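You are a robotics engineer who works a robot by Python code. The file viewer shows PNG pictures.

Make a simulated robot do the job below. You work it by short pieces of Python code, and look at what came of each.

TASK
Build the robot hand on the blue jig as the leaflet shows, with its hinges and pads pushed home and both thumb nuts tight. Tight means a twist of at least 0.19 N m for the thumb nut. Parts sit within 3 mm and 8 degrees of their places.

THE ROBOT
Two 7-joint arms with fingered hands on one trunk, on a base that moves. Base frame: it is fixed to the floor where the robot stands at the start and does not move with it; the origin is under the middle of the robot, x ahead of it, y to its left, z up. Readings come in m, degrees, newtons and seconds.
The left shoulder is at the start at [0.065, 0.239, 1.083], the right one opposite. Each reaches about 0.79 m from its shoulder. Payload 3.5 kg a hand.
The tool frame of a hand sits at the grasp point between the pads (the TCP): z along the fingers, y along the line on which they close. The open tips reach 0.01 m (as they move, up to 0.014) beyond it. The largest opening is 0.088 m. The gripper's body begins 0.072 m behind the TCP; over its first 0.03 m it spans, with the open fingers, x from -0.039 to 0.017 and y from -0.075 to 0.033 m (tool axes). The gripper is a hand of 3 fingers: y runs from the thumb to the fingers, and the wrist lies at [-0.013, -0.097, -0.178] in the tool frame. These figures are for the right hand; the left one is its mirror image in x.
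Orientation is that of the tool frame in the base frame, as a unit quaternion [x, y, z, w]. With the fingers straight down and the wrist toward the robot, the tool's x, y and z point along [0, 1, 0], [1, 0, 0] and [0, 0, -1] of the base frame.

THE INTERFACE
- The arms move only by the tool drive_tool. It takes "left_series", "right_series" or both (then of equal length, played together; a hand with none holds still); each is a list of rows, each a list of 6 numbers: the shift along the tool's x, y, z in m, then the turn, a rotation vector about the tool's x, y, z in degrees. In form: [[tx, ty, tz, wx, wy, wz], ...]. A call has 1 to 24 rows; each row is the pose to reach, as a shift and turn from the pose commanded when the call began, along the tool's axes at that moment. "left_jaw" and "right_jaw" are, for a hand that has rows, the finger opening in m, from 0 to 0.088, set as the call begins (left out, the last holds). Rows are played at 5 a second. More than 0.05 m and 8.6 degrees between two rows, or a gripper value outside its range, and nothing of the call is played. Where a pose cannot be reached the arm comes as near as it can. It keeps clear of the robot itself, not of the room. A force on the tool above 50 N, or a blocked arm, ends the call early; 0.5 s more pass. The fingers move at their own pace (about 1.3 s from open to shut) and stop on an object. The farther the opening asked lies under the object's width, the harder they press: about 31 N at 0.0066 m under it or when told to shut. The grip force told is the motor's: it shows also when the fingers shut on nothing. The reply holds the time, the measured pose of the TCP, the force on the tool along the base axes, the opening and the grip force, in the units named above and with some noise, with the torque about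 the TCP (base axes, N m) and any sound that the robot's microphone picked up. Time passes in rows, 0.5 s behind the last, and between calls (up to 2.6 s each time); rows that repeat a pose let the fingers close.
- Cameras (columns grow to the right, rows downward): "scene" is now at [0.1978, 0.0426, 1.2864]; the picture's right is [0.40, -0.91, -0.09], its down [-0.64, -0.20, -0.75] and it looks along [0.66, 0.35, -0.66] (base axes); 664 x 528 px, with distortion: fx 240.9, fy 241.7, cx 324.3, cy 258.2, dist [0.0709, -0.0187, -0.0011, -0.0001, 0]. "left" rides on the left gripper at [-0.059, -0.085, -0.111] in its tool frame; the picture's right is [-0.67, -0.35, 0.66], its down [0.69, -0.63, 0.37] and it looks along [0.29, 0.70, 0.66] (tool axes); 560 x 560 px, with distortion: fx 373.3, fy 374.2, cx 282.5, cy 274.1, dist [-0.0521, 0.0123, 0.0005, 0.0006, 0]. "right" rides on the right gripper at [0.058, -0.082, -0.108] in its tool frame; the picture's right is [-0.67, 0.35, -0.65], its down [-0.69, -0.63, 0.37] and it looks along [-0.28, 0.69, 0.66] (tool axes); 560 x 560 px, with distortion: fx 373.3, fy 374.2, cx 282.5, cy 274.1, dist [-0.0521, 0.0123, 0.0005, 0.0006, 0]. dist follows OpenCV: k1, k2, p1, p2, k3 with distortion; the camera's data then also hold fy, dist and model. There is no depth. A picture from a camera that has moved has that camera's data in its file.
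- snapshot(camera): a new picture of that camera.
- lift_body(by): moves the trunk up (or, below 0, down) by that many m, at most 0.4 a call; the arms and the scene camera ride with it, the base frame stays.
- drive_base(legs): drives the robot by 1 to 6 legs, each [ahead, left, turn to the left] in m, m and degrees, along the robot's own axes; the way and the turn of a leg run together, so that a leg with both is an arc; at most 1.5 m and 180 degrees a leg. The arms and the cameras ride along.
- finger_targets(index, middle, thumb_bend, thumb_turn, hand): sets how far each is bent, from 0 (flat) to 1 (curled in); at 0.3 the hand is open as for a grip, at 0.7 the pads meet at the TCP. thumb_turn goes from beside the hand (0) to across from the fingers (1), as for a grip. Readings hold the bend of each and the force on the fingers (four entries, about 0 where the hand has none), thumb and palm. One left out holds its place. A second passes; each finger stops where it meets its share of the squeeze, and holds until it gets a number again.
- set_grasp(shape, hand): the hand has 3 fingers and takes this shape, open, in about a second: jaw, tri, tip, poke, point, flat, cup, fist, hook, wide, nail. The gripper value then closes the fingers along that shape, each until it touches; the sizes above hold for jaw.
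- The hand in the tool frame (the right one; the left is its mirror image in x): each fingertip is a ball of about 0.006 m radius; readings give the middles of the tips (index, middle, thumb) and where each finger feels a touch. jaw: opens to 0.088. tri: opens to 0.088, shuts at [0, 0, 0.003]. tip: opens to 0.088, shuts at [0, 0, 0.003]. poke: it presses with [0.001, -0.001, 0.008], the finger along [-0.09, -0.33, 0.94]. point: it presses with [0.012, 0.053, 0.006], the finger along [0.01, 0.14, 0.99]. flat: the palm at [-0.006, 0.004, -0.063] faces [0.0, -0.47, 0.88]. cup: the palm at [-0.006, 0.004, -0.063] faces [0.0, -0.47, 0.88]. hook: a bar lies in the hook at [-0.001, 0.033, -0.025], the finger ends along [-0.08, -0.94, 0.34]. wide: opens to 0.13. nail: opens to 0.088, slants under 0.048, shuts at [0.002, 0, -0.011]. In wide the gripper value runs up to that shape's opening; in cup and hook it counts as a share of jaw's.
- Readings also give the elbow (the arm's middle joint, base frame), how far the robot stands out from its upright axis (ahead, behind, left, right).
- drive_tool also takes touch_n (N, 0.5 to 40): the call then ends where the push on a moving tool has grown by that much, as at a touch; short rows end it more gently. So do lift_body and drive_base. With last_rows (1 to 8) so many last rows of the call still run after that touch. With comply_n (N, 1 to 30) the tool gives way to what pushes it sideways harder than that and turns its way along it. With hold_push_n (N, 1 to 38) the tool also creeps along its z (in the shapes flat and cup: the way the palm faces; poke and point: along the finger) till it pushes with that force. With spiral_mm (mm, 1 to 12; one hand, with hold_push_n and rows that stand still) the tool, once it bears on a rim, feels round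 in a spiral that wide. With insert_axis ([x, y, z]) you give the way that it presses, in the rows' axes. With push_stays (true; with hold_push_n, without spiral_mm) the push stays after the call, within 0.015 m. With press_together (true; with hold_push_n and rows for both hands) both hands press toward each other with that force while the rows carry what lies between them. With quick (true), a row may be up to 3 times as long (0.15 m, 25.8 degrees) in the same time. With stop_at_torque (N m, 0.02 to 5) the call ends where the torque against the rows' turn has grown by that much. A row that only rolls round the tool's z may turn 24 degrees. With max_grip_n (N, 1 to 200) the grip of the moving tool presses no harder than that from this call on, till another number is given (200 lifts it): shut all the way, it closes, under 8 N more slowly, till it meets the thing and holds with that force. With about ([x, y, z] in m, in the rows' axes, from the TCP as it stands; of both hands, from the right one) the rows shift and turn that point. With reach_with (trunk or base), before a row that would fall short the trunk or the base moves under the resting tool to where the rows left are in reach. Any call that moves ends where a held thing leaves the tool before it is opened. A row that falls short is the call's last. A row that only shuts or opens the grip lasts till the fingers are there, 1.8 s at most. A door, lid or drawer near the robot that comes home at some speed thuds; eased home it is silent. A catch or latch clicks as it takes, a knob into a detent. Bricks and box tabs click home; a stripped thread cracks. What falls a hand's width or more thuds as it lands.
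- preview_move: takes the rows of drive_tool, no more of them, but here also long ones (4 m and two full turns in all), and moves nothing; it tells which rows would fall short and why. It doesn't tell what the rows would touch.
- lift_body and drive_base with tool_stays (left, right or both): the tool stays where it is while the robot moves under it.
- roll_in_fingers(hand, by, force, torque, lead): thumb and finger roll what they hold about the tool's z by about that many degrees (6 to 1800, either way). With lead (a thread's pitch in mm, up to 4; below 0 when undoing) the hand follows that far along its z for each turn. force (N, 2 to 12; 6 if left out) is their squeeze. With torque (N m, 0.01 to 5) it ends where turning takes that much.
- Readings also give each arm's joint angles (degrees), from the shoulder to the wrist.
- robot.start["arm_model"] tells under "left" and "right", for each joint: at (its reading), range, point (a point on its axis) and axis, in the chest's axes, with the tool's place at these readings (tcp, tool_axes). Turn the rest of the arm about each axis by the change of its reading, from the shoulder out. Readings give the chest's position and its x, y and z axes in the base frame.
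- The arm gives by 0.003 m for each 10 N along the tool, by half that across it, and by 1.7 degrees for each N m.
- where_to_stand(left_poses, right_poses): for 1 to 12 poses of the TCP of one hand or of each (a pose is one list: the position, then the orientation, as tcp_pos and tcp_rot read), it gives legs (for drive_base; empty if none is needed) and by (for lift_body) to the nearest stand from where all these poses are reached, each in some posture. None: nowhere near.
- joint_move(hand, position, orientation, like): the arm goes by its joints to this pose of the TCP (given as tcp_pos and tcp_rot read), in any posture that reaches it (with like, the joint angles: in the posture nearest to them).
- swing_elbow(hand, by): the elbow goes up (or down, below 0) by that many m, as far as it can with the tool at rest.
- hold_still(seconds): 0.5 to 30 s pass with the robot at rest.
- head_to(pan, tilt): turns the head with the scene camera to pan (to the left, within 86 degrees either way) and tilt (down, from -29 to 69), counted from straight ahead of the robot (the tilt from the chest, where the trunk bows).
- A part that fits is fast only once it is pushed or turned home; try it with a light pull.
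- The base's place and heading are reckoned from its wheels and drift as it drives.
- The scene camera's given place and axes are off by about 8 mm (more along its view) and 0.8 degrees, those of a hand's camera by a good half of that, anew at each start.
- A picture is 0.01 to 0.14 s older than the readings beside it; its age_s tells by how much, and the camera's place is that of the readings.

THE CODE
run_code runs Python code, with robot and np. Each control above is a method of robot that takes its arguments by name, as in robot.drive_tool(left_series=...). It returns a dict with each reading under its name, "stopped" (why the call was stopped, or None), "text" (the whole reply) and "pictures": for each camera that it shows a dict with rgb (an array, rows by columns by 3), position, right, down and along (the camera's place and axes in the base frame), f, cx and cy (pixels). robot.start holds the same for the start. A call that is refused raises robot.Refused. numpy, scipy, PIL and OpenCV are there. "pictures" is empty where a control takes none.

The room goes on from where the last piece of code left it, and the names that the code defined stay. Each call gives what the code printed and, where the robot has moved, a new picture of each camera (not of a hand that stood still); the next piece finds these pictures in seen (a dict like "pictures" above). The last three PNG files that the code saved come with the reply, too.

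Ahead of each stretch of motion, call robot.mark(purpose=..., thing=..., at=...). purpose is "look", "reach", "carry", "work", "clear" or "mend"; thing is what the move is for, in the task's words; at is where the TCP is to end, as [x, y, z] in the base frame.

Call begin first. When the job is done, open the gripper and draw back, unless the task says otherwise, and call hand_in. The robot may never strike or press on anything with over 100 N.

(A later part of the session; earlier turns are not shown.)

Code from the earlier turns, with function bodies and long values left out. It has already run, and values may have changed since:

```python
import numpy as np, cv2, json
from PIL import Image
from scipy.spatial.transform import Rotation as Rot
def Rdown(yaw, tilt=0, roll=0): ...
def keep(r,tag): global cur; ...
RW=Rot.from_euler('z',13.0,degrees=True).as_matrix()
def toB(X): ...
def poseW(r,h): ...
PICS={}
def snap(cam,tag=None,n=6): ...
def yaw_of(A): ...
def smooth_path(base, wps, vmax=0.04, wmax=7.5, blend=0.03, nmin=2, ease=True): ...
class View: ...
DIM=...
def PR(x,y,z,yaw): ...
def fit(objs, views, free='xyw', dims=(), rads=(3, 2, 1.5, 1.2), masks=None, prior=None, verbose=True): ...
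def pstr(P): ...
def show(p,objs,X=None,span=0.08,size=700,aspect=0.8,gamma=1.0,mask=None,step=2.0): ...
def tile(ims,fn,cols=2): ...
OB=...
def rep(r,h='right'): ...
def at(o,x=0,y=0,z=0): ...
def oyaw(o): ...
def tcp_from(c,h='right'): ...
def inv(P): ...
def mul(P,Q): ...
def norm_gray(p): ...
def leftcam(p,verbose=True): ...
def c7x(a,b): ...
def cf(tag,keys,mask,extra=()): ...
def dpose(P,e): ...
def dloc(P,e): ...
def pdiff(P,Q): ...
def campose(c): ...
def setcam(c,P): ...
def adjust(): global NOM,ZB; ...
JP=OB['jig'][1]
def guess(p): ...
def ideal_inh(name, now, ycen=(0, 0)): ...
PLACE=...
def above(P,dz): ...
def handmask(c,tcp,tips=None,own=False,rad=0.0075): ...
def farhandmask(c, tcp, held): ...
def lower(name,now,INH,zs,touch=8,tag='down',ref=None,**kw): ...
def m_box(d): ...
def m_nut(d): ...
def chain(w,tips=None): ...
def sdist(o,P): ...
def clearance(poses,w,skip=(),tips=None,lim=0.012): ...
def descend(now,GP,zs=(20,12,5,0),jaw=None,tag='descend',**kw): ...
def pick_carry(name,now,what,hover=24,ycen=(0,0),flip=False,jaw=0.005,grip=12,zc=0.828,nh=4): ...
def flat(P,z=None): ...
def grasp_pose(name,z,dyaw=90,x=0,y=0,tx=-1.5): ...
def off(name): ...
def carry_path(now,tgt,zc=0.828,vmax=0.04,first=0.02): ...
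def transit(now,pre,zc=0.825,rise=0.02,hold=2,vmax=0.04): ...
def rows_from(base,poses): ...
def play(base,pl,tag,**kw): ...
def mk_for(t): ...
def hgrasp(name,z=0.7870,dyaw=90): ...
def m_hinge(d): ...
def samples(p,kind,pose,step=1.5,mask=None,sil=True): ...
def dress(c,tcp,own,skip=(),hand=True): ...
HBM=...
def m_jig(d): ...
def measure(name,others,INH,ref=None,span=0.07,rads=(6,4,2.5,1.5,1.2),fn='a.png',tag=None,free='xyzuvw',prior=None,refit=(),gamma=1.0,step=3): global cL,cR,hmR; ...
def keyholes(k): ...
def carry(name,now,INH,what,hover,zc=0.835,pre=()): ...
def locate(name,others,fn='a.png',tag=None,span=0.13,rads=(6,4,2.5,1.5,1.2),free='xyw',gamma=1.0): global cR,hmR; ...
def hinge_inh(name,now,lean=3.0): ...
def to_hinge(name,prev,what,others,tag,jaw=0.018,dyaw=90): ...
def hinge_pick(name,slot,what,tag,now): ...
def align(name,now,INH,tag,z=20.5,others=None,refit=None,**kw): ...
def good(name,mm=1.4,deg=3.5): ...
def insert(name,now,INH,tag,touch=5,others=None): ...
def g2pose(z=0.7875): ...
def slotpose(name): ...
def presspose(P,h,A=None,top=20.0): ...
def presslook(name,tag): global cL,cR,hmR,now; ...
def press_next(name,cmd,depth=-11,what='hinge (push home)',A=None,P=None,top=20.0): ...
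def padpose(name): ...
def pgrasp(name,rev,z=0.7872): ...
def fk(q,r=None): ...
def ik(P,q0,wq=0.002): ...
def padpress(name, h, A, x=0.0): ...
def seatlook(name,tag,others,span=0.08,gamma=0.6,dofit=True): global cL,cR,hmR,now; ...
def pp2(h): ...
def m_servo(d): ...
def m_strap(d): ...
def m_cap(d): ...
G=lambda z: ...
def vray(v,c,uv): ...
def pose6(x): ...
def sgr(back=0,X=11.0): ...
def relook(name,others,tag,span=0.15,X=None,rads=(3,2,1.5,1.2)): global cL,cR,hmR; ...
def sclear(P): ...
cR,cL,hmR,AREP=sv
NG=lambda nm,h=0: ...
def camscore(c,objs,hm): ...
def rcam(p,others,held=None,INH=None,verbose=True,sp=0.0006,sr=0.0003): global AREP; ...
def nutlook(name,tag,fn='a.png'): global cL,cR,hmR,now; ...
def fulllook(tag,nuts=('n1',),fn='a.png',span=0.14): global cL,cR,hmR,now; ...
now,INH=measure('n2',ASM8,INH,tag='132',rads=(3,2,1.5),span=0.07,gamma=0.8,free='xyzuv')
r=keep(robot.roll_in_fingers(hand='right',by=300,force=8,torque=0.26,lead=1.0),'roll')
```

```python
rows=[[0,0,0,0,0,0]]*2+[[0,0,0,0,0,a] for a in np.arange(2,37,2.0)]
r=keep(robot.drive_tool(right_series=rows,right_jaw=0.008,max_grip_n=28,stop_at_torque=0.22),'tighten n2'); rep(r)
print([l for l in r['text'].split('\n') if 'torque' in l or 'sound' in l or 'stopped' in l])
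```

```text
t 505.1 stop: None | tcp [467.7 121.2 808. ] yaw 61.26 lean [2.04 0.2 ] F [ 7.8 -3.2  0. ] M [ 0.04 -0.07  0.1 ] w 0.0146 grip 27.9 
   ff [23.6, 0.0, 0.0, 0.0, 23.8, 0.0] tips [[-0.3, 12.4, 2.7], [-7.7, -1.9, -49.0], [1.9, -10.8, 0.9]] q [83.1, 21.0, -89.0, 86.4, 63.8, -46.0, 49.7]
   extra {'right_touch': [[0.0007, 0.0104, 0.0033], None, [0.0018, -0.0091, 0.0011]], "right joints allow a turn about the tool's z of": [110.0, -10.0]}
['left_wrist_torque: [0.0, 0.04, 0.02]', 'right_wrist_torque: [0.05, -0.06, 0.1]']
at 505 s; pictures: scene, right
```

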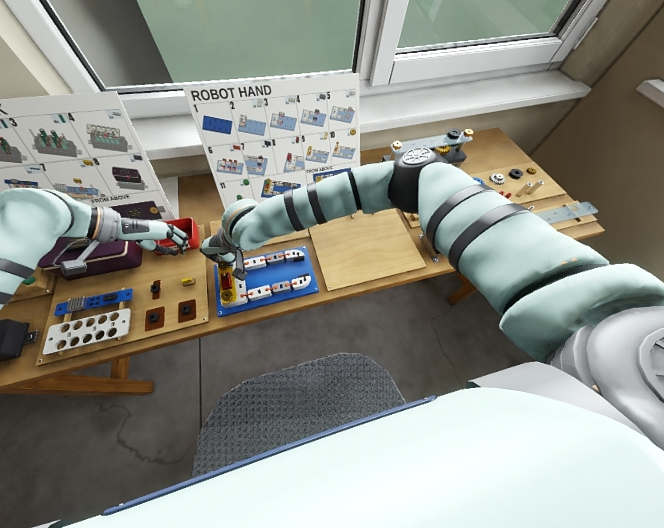

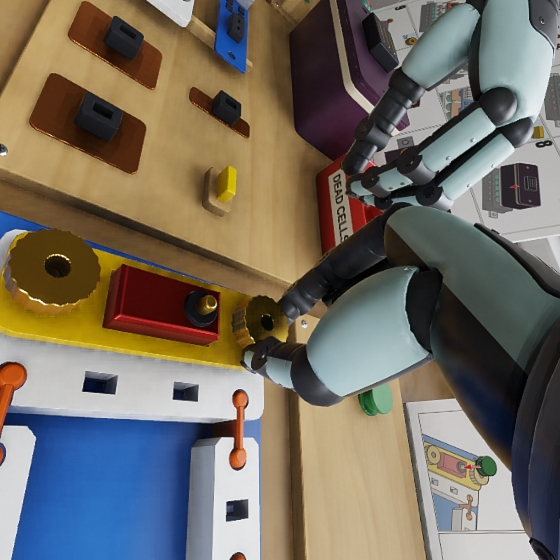

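```python
fulllook('135',nuts=('n1','n2'))
X=OB['n2'][1][0]+[0,0,0.01]
tile([View(c,X,0.06,700,0.85,gamma=0.7).im for c in(cR,cL)],'b.png')
```

```text
cam vs reported [  1.8   0.6  -0.1  -6.8  -0.1 -10.2] start [ 2.  -1.  -1.5] score 0.47
tcp [470.29 122.54 806.95] yaw 150.63 lean(x,y) [ 2.03 -0.15]
strap off [-0.99 -0.24  1.07] yaw 0.99 lean(x,y) [-0.03  2.66] top at studs [np.float64(1.25), np.float64(1.17)]
n1 off [-0.84 -0.66  0.78] yaw 0.48 lean(x,y) [0.74 1.48] in tool [ 75.8 -41.1   6.1]
n2 off [-1.05 -0.02  0.72] yaw 0.64 lean(x,y) [0.23 1.05] in tool [ 7.2 -0.4  9. ]
at 505 s; pictures: a.png, b.png
```

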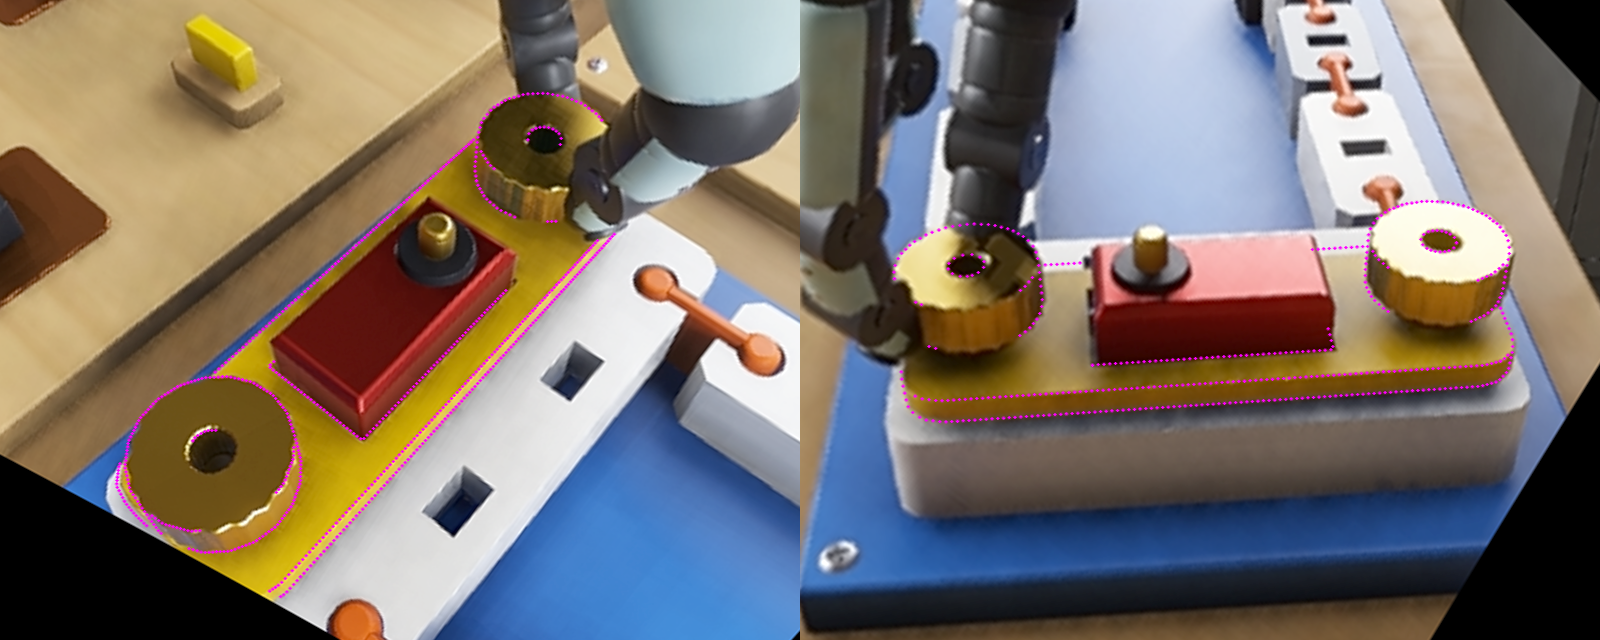

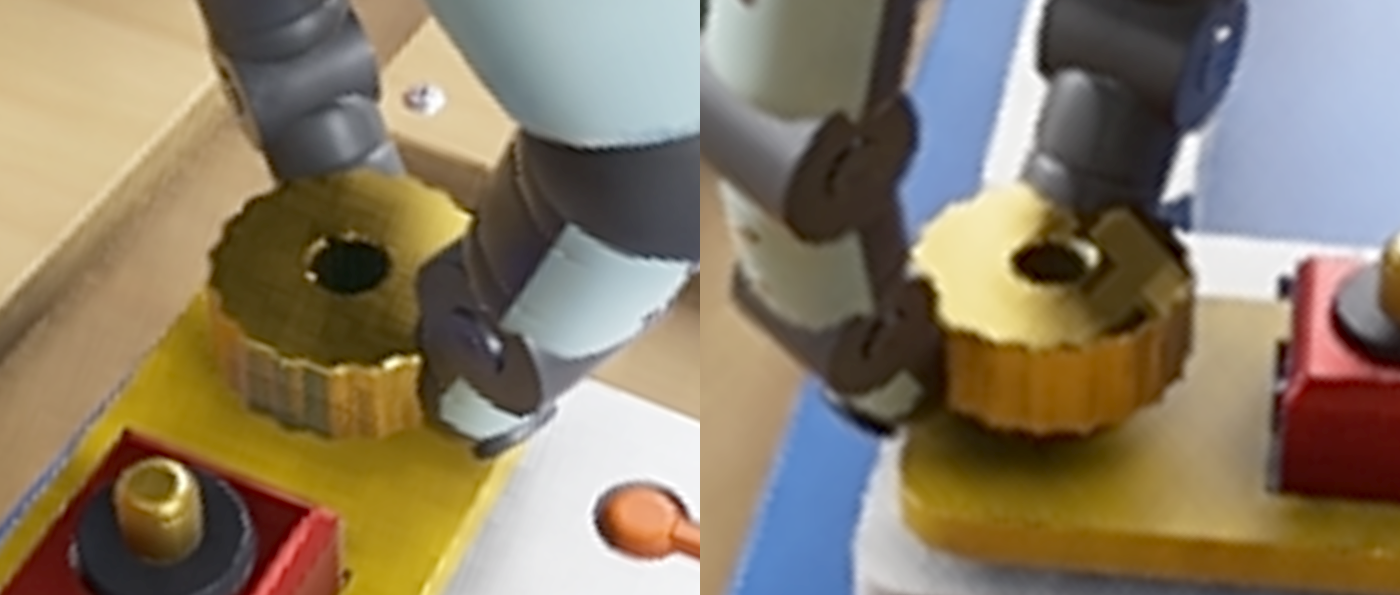

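```python
robot.mark(purpose='mend',thing='second thumb nut (pinch slid off centre)',at=list(toB(now[0])))
r=keep(robot.drive_tool(right_series=[[0,0,0,0,0,0]],right_jaw=0.036),'open'); rep(r)
fulllook('136',nuts=('n1','n2'))
o=['palm',OB['palm'][1]]; fit([o],[dress(cL,now,False,skip=['palm'])],'xyzuvw',rads=(2,1.5,1.2),prior={'x':1,'y':1,'z':1,'u':1,'v':1,'w':1})
```

```text
t 507.0 stop: None | tcp [467.5 121.3 808. ] yaw 61.03 lean [1.68 0.22] F [0.5 0.3 0. ] M [ 0.02 -0.    0.  ] w 0.0382 grip 0.1 
   ff [0.0, 0.0, 0.0, 0.0, 0.0, 0.0] tips [[-0.2, 25.8, 2.4], [-6.6, -3.2, -38.7], [0.2, -25.2, 2.9]] q [83.1, 21.1, -89.0, 86.2, 64.3, -45.7, 49.3]
   extra {'left_mean force': [0.08, 0.24, 0.02], 'right_mean force': [7.98, -0.06, 0.69], "right joints allow a turn about the tool's z of": [110.0, -10.0]}
cam vs reported [ 1.2  1.5  0.1 -3.8  2.3 -5. ] start [ 2.   1.  -1.5] score 0.58
tcp [469.85 122.99 806.82] yaw 150.74 lean(x,y) [ 1.77 -0.12]
strap off [-0.72 -0.28  0.48] yaw 0.75 lean(x,y) [0.55 2.63] top at studs [np.float64(1.06), np.float64(0.18)]
n1 off [-0.32 -0.62  0.58] yaw 0.48 lean(x,y) [0.43 1.58] in tool [ 74.8 -40.9   6.6]
n2 off [-0.55 -0.35 -0.41] yaw 0.64 lean(x,y) [-0.5   1.77] in tool [ 6.  -0.6 10. ]
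palm [425.28  98.48 772.4 ] yaw -88.80 lean(x,y) [-0.11  0.01] sd [0.11 0.07 0.06 0.04 0.18 0.19] [(424, 0.08)]
at 507 s; pictures: scene, right, a.png
```

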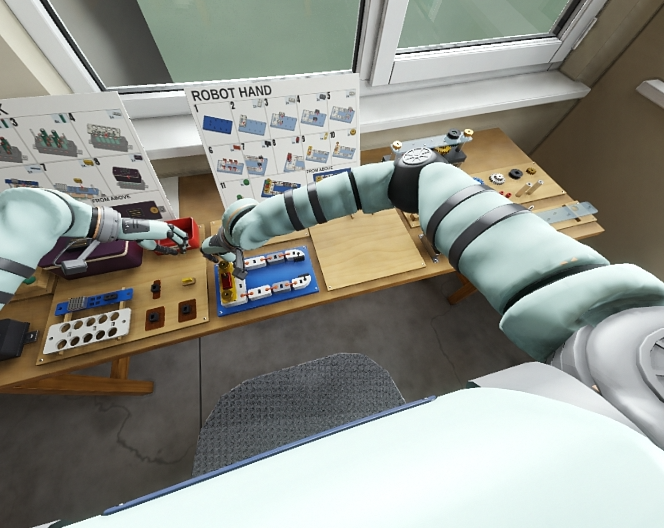

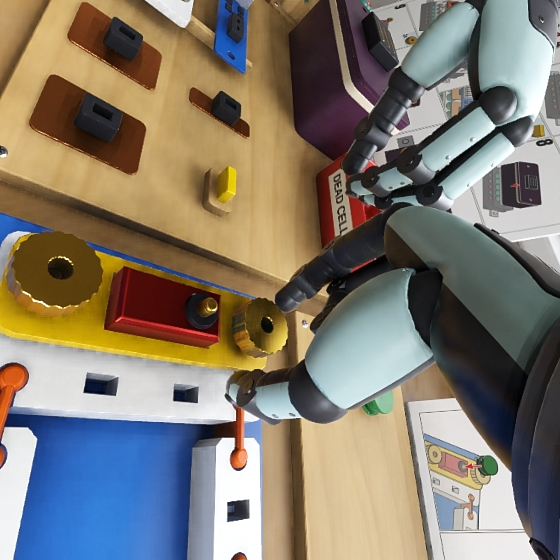

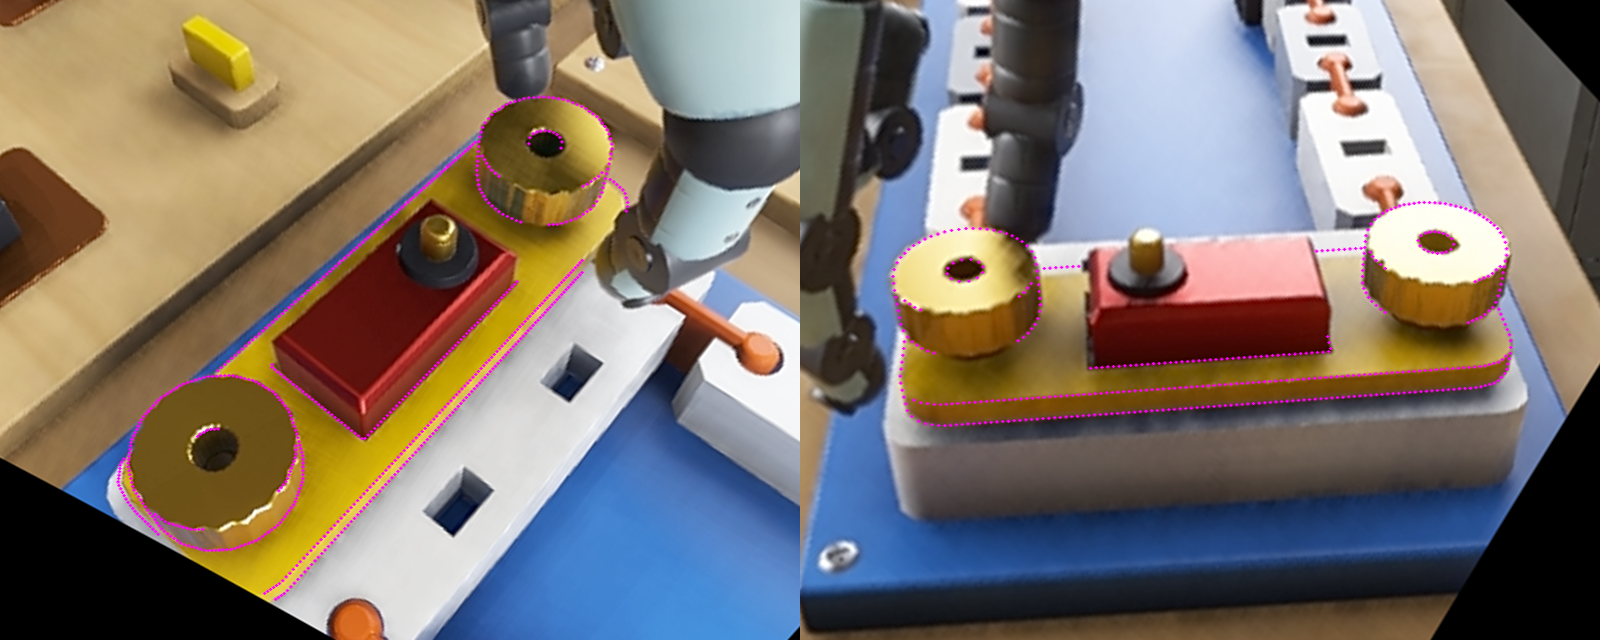

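```python
def palmlook(tag=None,fn='a.png'):
    global cR,cL,hmR,now
    pR=snap('right',None,12); pL=snap('left',None,12)
    cR,hmR=rcam(pR,['w1','w2','g1','g2','jig','h3','h5','cap']); cL=leftcam(pL); now=tcp_from(cR); print('tcp',pstr(now))
    o=['palm',OB['palm'][1]]; c1=dress(cR,now,True,skip=['palm']); c2=dress(cL,now,False,skip=['palm'])
    fit([o],[c1,c2],'xyzuvw',masks=[hmR,None],rads=(4,3,2,1.5,1.2)); print('palm corners dz',[round((at(o,x,y,0)[2]-JP[0][2])*1000,2) for x,y in((9,55),(9,-55),(-47,55),(-47,-55))],pstr(mul(inv(JP),o[1])))
    X=at(o,-10,0,12)
    tile([show(c1,[o,OB['h6'],OB['h4'],OB['w1']],X=X,span=0.15,size=800,mask=hmR,gamma=0.9),show(c2,[o,OB['h6'],OB['h4'],OB['jig']],X=X,span=0.15,size=800,gamma=0.9)],fn); return o
op=palmlook()
print(DIM['palm'],DIM['jig'])
```

```text
cam vs reported [ 1.2  0.4 -0.6  0.5  0.5  0.4] start [ 2.   1.  -1.5] score 0.57
left cam shift [ 0.5   0.85 -0.02 -1.14  2.48 -1.1 ] n 107 med 0.09
tcp [469.84 123.01 806.58] yaw 151.04 lean(x,y) [1.88 0.14]
palm [425.48  97.93 771.79] yaw -88.64 lean(x,y) [-0.25 -0.09] sd [0.03 0.02 0.04 0.04 0.04 0.02] [(453, 0.22), (421, 0.17)]
palm corners dz [np.float64(0.53), np.float64(0.05), np.float64(0.61), np.float64(0.14)] [0.22 0.03 0.3 ] yaw 0.51 lean(x,y) [ 0.09 -0.25]
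{'H': 17.8, 'x0': np.float64(-46.86316093764838), 'x1': np.float64(9.013062916095889), 'w': np.float64(109.8381608801656), 'r': np.float64(6.063232274394023), 'py': np.float64(15.945377363473293), 'ha': np.float64(6.516782206523673), 'hb': np.float64(10.511078023378673), 'sx': np.float64(-26.899921860778964), 'sa': np.float64(20.840972484473756), 'sb': np.float64(40.791923239360216), 'kx': np.float64(1.0155752929656523), 'ky': np.float64(41.880002420732964), 'kr': np.float64(4.294026593176863), 'sy': np.float64(39.74934886084124), 'sh': np.float64(15.443422447021188)} {'py': 16, 'ky': 42, 'x1': 41, 'x2': 94, 'x3': 143, 'a': 6, 'b': 10, 'h': 10, 'c': 3, 'ci': 1.3, 'e0': np.float64(-59.76685853003139), 'e1': np.float64(182.52582782261413), 'w': np.float64(139.12566495933368)}
at 507 s; pictures: a.png
```

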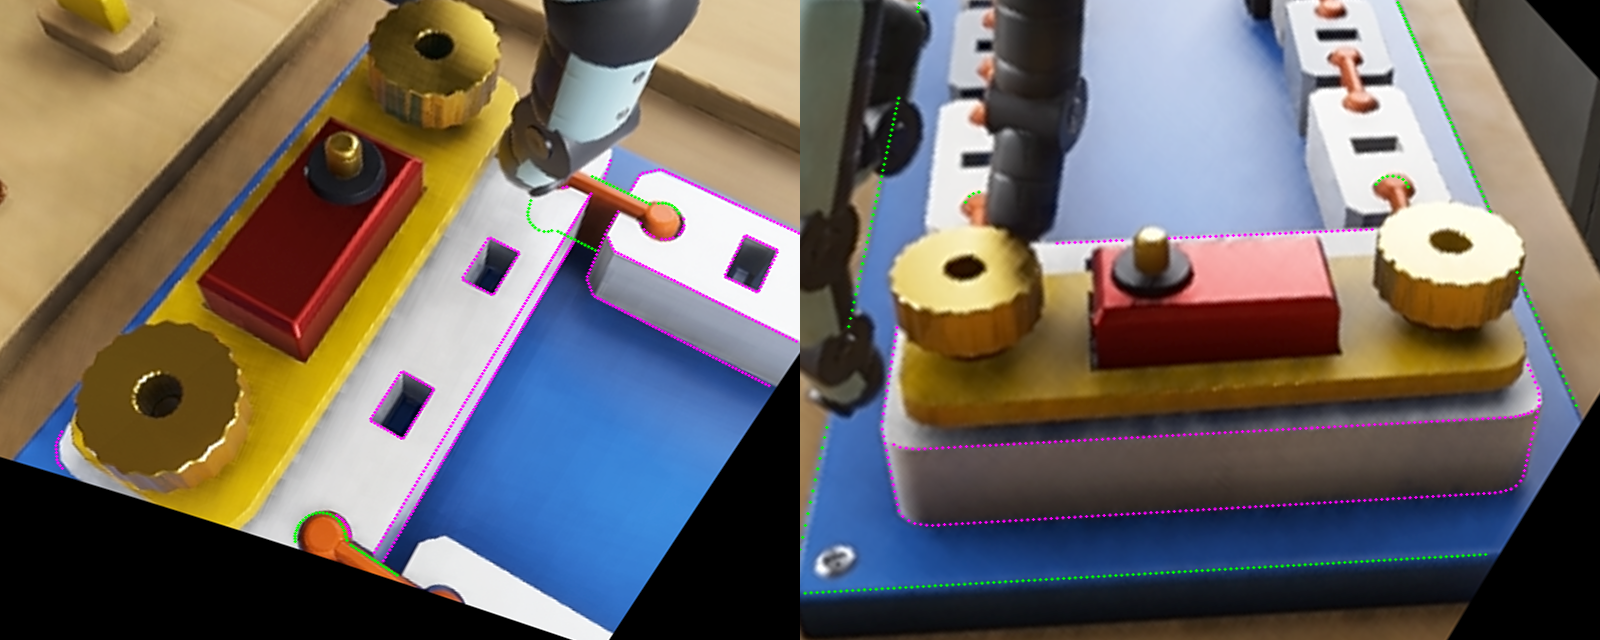

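```python
for name in('strap','servo','n1','n2'):
    o=[OB[name][0],PLACE[name]]; c1=dress(cR,now,True,skip=[name]); c2=dress(cL,now,False,skip=[name])
    fit([o],[c1,c2],'xyzuvw' if name[0]=='s' else 'xyzuv',masks=[hmR,None],rads=(4,3,2,1.5,1.2)); print(name,'off',pstr((o[1][0]-PLACE[name][0],o[1][1]@PLACE[name][1].T))); OB[name][1]=o[1]
X=PLACE['strap'][0]+[0,0,0.005]
Image.fromarray(View(cL,X,0.13,1400,0.5,gamma=0.8).im).save('b.png')
cl0=leftcam(PICS['L134']); Image.fromarray(View(cl0,X,0.13,1400,0.5,gamma=0.8).im).save('c.png')
tile([show(dress(cR,now,True),[OB['strap'],OB['servo']],X=X,span=0.14,size=800,mask=hmR,gamma=0.8),show(dress(cL,now,False),[OB['strap'],OB['servo']],X=X,span=0.14,size=800,gamma=0.8)],'a.png')
```

```text
strap [424.47 124.62 792.52] yaw -178.10 lean(x,y) [0.32 2.39] sd [0.02 0.02 0.03 0.1  0.03 0.02] [(568, 0.21), (366, 0.14)]
strap off [-0.69 -0.47  0.23] yaw 1.01 lean(x,y) [0.32 2.39]
servo [423.14 123.01 771.58] yaw 2.60 lean(x,y) [1.94 1.84] sd [0.1  0.26 0.04 0.53 0.18 0.12] [(113, 0.19), (76, 0.23)]
servo off [-2.03 -2.08  0.09] yaw 1.71 lean(x,y) [1.94 1.84]
nut [384.91 123.36 797.28] yaw 0.32 lean(x,y) [0.1  1.66] sd [0.05 0.05 0.03 0.22 0.24] [(234, 0.43), (122, 0.43)]
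n1 off [-0.27 -1.11  0.24] yaw -0.00 lean(x,y) [0.1  1.66]
nut [464.48 125.26 796.51] yaw 0.06 lean(x,y) [0.06 1.47] sd [0.08 0.06 0.04 0.29 0.36] [(145, 0.34), (98, 0.27)]
n2 off [-0.68 -0.44 -0.52] yaw -0.00 lean(x,y) [0.06 1.47]
left cam shift [-0.09  1.14  0.15 -1.19  1.63 -0.8 ] n 92 med 0.10
at 507 s; pictures: b.png, c.png, a.png
```

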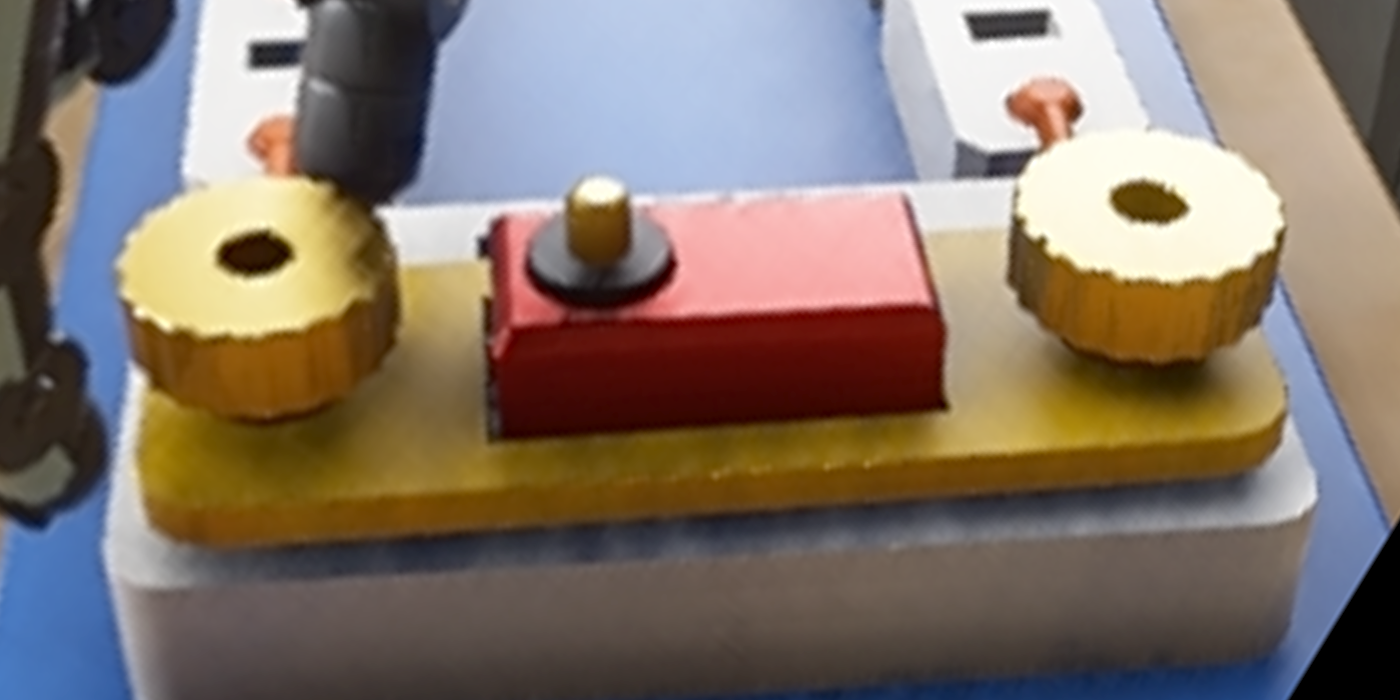

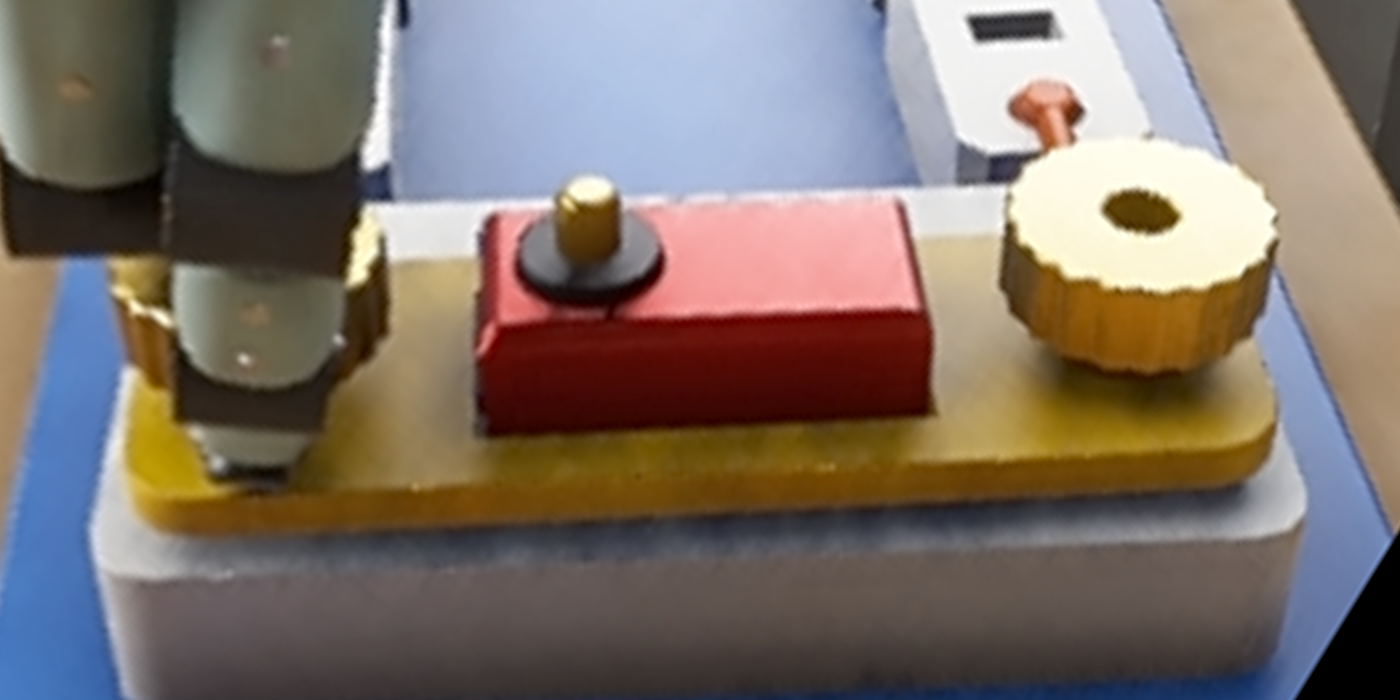

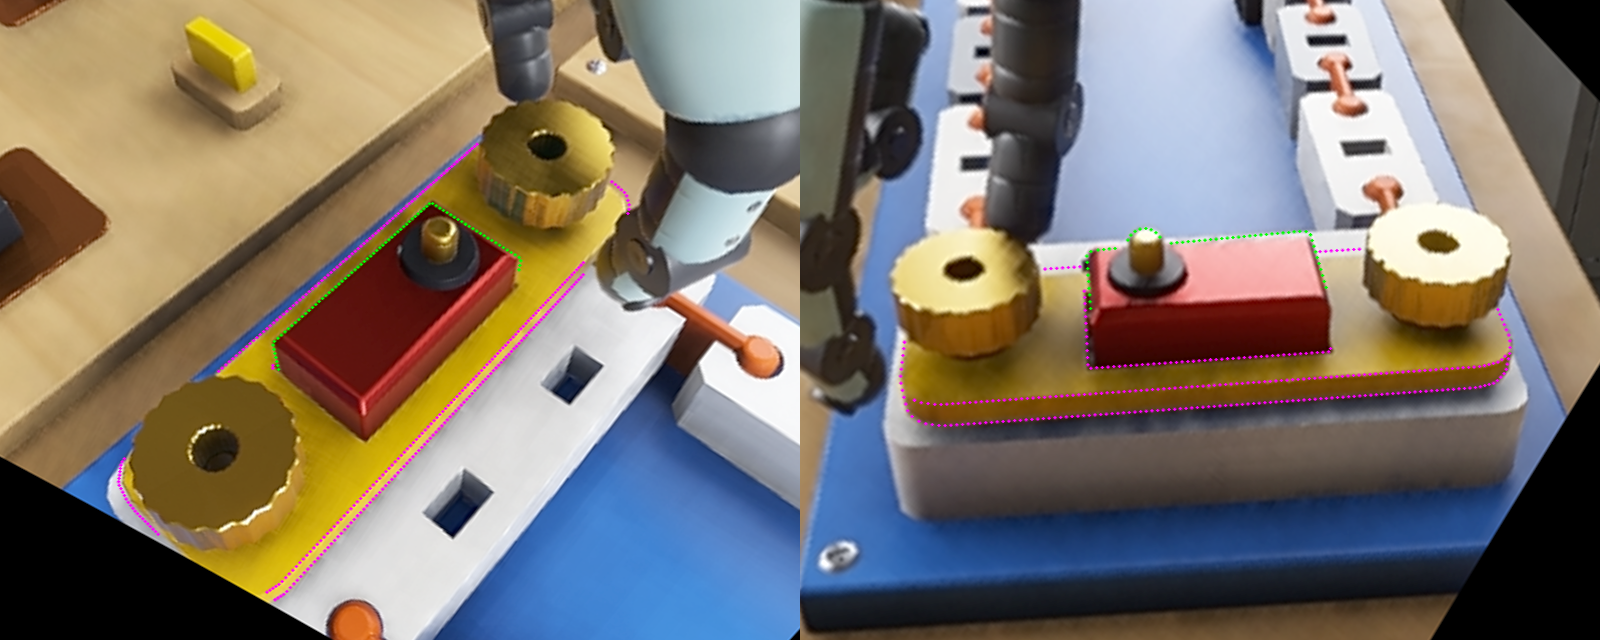

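```python
OB['palm'][1]=PR(op[1][0][0],op[1][0][1],JP[0][2],oyaw(op)); P=OB['palm'][1]
OB['servo'][1]=mul(P,PR(-0.027,0,0,90)); OB['strap'][1]=mul(P,PR(-0.027,0,0.0207,270))
for k,s in(('n1',-40),('n2',40)): OB[k][1]=PR(*at(OB['palm'],-27,s,25.6),0); print(k,pstr(OB[k][1]))
NC=np.array([-0.0015,0.0,0])
def TN(nm,yaw,h=0): A=Rdown(yaw); return (OB[nm][1][0]+[0,0,0.0125+h*1e-3]-A@NC,A)
now=(now[0],AREP)
robot.mark(purpose='reach',thing='second thumb nut (three-finger grip to tighten)',at=list(toB(TN('n2',104)[0])))
pl=[above(now,7)]+smooth_path(above(now,7),[(above(now,17)[0],Rdown(68)),TN('n2',112,25)],vmax=0.02,blend=0.005)
r=play(now,pl,'up')
r=keep(robot.set_grasp(shape='jaw',hand='right'),'jaw'); rep(r)
def tcplook(others=['palm','w1','w2','g1','g2','jig','h3','h5','h4','h6','n1','n2'],nm=None,fn='a.png',span=0.09):
    global cR,cL,hmR,now
    pR=snap('right',None,8); pL=snap('left',None,8)
    cR,hmR=rcam(pR,others); cL=leftcam(pL,False); now=tcp_from(cR); s='tcp %s yaw %.1f'%((now[0]*1000).round(1),yaw_of(now[1]))
    if nm:
        o=[OB[nm][0],OB[nm][1]]; c1=dress(cR,now,True,skip=[nm]); c2=dress(cL,now,False,skip=[nm])
        fit([o],[c1,c2],'xy',masks=[HBM,None],rads=(4,3,2,1.5,1.2),verbose=False)
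        s+=' | %s moved %s in tool %s'%(nm,((o[1][0]-OB[nm][1][0])*1000).round(1),(mul(inv(now),o[1])[0]*1000).round(1))
        tile([show(c1,[o],span=span,size=600,mask=HBM,gamma=0.75),show(c2,[o],span=span,size=600,gamma=0.75)],fn)
    print(s); now=(now[0],AREP)
tcplook(nm='n2'); print('wanted',pstr(TN('n2',112,25)))
```

```text
n1 [384.85 123.97 797.08] yaw 0.00 lean(x,y) [0. 0.]
n2 [464.83 125.86 797.08] yaw 0.00 lean(x,y) [0. 0.]
t 509.3 stop: None | tcp [457.1 126.  836.4] yaw 112.28 lean [-0.03  0.34] F [-0.8 -1.1  1.2] M [-0.   -0.01  0.  ] w 0.0379 grip 0.0 
   ff [0.0, 0.0, 0.0, 0.0, 0.0, 0.1] tips [[-0.6, 24.5, 2.7], [-6.6, -3.2, -38.7], [0.2, -25.2, 2.9]] q [81.4, 14.6, -75.6, 64.7, 125.0, -66.5, -40.0]
   extra {"right joints allow a turn about the tool's z of": [30.0, -30.0]}
t 510.2 stop: None | tcp [457.1 126.3 836.8] yaw 112.28 lean [-0.03  0.34] F [-0.1 -1.  -0.1] M [ 0.01  0.03 -0.01] w 0.0862 grip 0.0 
   ff [0.1, 0.0, 0.0, 0.1, 0.0, 0.1] tips [[5.2, 50.1, 1.6], [-9.2, 42.8, 4.1], [0.0, -50.3, 1.5]] q [81.4, 14.6, -75.6, 64.6, 125.1, -66.6, -40.0]
cam vs reported [  1.3  -0.9  -1.7  -2.1 -10.4  -5.8] start [ 3.  -2.   0.5] score 0.55
tcp [458.8 127.7 834.4] yaw 112.0 | n2 moved [-0.5 -0.6  0. ] in tool [-3.8 -4.3 37.4]
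wanted [463.44 125.3  834.58] yaw -158.00 lean(x,y) [0. 0.]
at 510 s; pictures: scene, right, a.png
```

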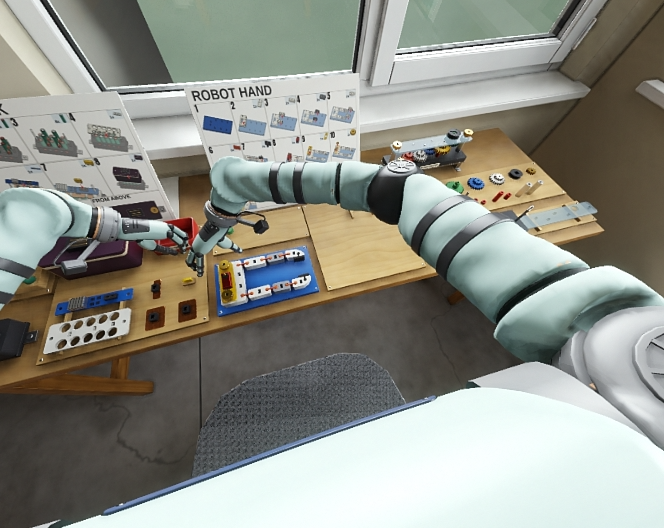

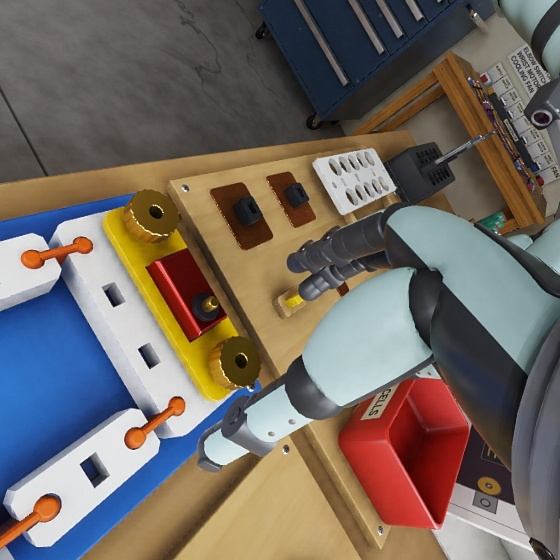

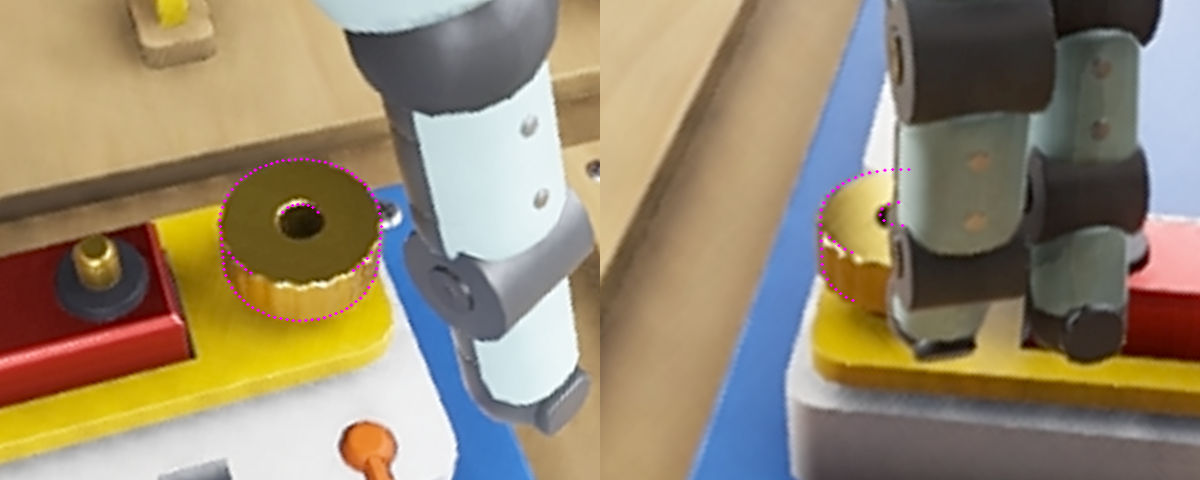

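```python
OB['n2'][1]=(OB['n2'][1][0]+[-0.0003,-0.0004,0],OB['n2'][1][1])
r=play(now,[TN('n2',y,h) for y,h in((111,23),(109,18),(107,11),(105,4),(104,0))],'down n2',right_jaw=0.036,touch_n=8)
tcplook(nm='n2'); print('wanted',pstr(TN('n2',104,0)))
```

```text
t 512.0 stop: None | tcp [461.4 122.6 811.8] yaw 104.07 lean [ 0.   -0.23] F [-1.   0.6  0.8] M [-0.01 -0.02 -0.02] w 0.0353 grip 0.1 
   ff [0.0, 0.0, 0.0, 0.1, 0.0, 0.0] tips [[5.0, 23.9, 3.7], [-8.7, 24.7, 2.9], [-0.3, -24.0, 1.9]] q [80.2, 15.6, -79.4, 66.1, 119.7, -57.7, -34.7]
   extra {"right joints allow a turn about the tool's z of": [20.0, -40.0]}
cam vs reported [ 0.8  0.2 -1.2  3.8 -2.8 -3.2] start [1.  0.  0.5] score 0.49
tcp [463.2 123.9 810.4] yaw 103.9 | n2 moved [-0.2 -0.2  0. ] in tool [-1.4  1.  13.3]
wanted [463.08 125.1  809.58] yaw -166.00 lean(x,y) [0. 0.]
at 512 s; pictures: scene, right, a.png
```

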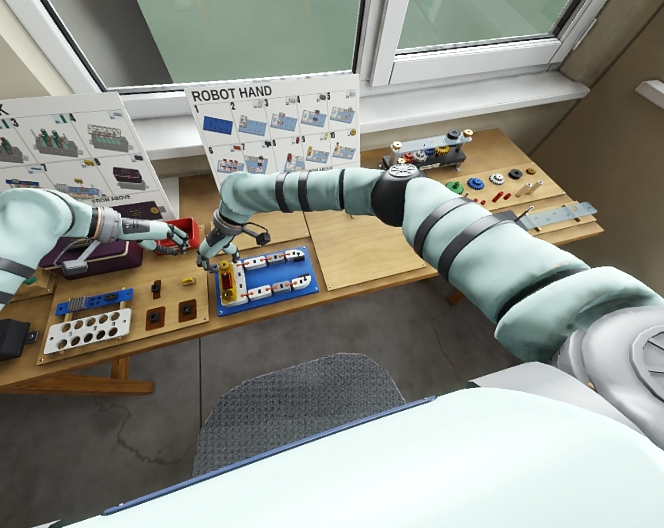

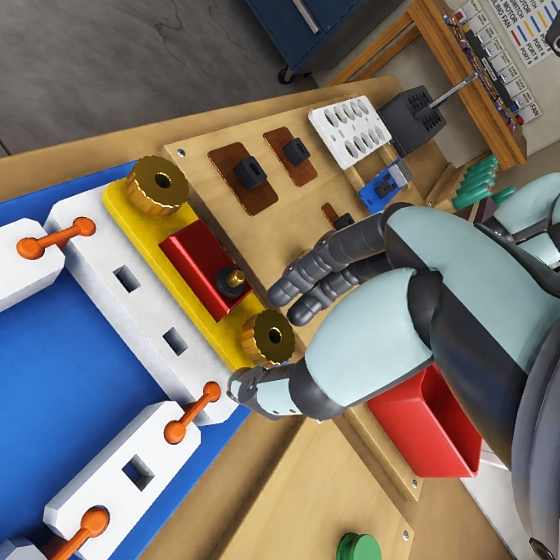

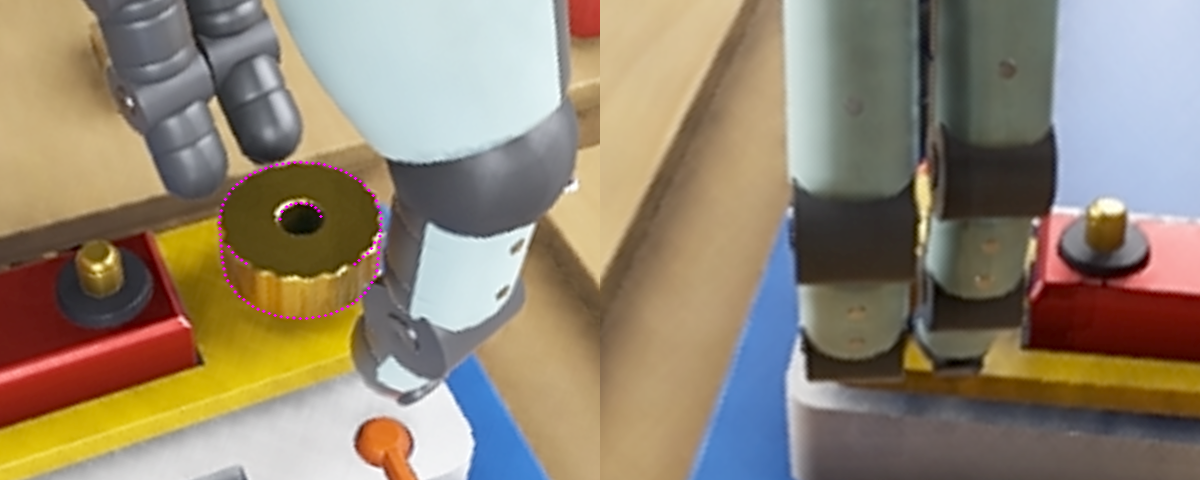

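```python
robot.mark(purpose='work',thing='second thumb nut (tighten)',at=list(toB(TN('n2',90)[0])))
n2=(now[0]+now[1]@np.array([0.0001,0.0009,0.0008]),now[1])
r=play(now,[n2,n2,n2],'grip n2',right_jaw=0.008,max_grip_n=24); cmd=n2
s=robot.snapshot(camera='right'); print([k for k in s if k!='pictures'])
def meanFM(n=12):
    rs=[robot.snapshot(camera='scene') for i in range(n)]
    if 'right_wrist_torque' not in rs[0]: return None
    F=np.array([x['right_wrist_force'] for x in rs])@RW; M=np.array([x['right_wrist_torque'] for x in rs])@RW
    print('mean F',F.mean(0).round(2),'M',M.mean(0).round(3),'sd',M.std(0).round(3)); return F.mean(0),M.mean(0)
meanFM()
tcplook(nm='n2')
```

```text
t 513.1 stop: None | tcp [461.7 122.4 810.1] yaw 104.07 lean [ 0.   -0.23] F [-1.9 -1.5 -0.8] M [0.02 0.01 0.01] w 0.0169 grip 23.4 
   ff [13.0, 6.9, 0.0, 0.0, 18.0, 0.0] tips [[3.9, 13.9, 3.9], [-8.6, 14.0, 1.9], [1.0, -12.6, 2.2]] q [80.1, 15.3, -79.4, 65.7, 119.7, -57.8, -34.9]
   extra {'left_mean force': [-0.26, -0.01, -0.07], 'right_mean force': [-0.36, -0.31, -0.23], 'right_touch': [[0.0021, 0.0112, 0.0028], [-0.0077, 0.0109, 0.0034], [-0.0005, -0.0103, 0.0021]], "right joints allow a turn about the tool's z of": [20.0, -40.0]}
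['stopped', 'text', 'taken']
cam vs reported [ 1.  -0.1 -0.8  0.1 -8.9  6.8] start [ 2.   0.  -1.5] score 0.43
tcp [462.4 124.6 808.7] yaw 104.6 | n2 moved [-0.2 -0.4  0. ] in tool [-2.  -0.  11.6]
at 513 s; pictures: scene, right, a.png
```

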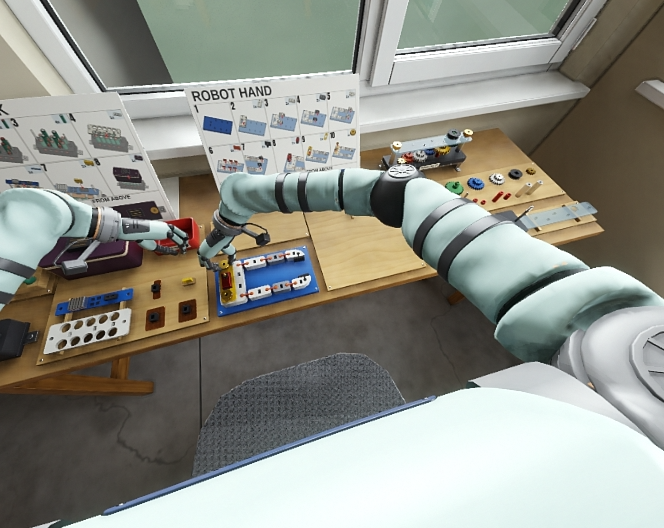

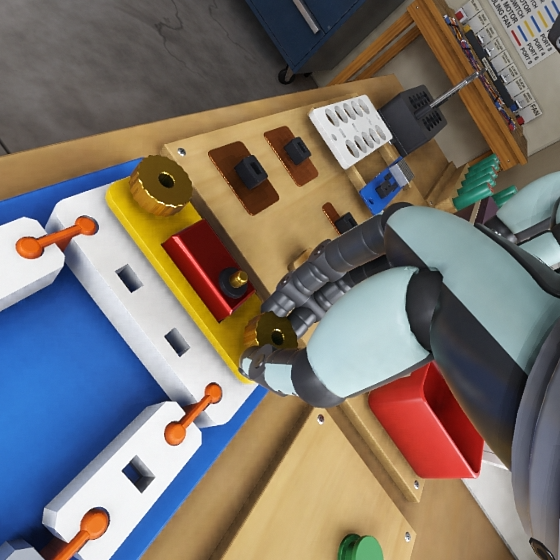

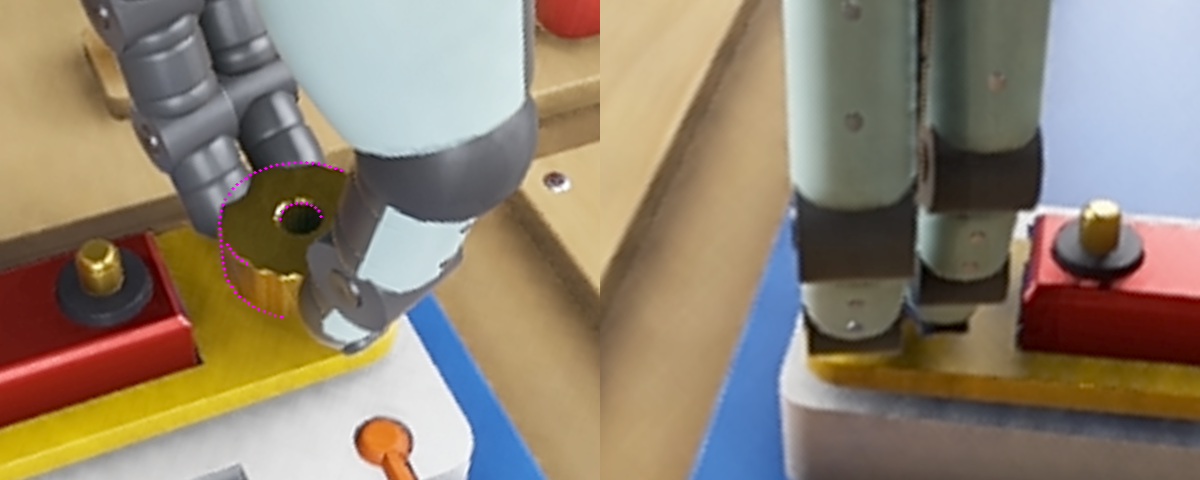

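```python
def twist(deg,shift=(0,0,0),step=2.0,stop=0.24,c=(-0.0017,0,0)):
    n=int(np.ceil(abs(deg)/step)); A=poseW(cur,'right')[1]; sh=A.T@np.array(shift)*1e-3; c=np.array(c); rows=[]
    for i in range(1,n+1):
        a=deg*i/n; Rz=Rot.from_euler('z',a,degrees=True).as_matrix(); rows.append([float(v) for v in np.r_[c-Rz@c+sh*min(1,i/n*1.5),0,0,a]])
    kw={'stop_at_torque':stop} if stop else {}
    r=keep(robot.drive_tool(right_series=rows,**kw),'twist'); rep(r); s=[l for l in r['text'].split('\n') if 'sound' in l or 'crack' in l]
    if s: print(s)
    return r
r=twist(14,shift=(-0.5,0.3,0))
tcplook(nm='n2')
```

```text
t 515.0 stop: None | tcp [458.9 124.3 810.3] yaw 90.10 lean [-0.14 -0.21] F [-1.3 -2.   0.7] M [-0.01 -0.01  0.11] w 0.0146 grip 23.8 
   ff [11.5, 8.6, 0.0, 0.1, 19.1, 0.0] tips [[6.4, 11.2, 2.8], [-9.1, 15.0, 2.4], [-1.2, -13.9, 2.1]] q [82.5, 18.9, -85.4, 74.5, 106.4, -45.1, -13.8]
   extra {'right_touch': [[0.0042, 0.0081, 0.0029], [-0.0089, 0.0114, 0.0033], [-0.0008, -0.0096, 0.0026]], "right joints allow a turn about the tool's z of": [10.0, -50.0]}
cam vs reported [ 1.9 -3.1 -2.  16.8 -6.9 18.8] start [ 2.   0.  -1.5] score 0.49
tcp [459.8 125.3 809.5] yaw 91.3 | n2 moved [-0.1 -0.1  0. ] in tool [-4.5 -0.2 12.4]
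at 515 s; pictures: scene, right, a.png
```

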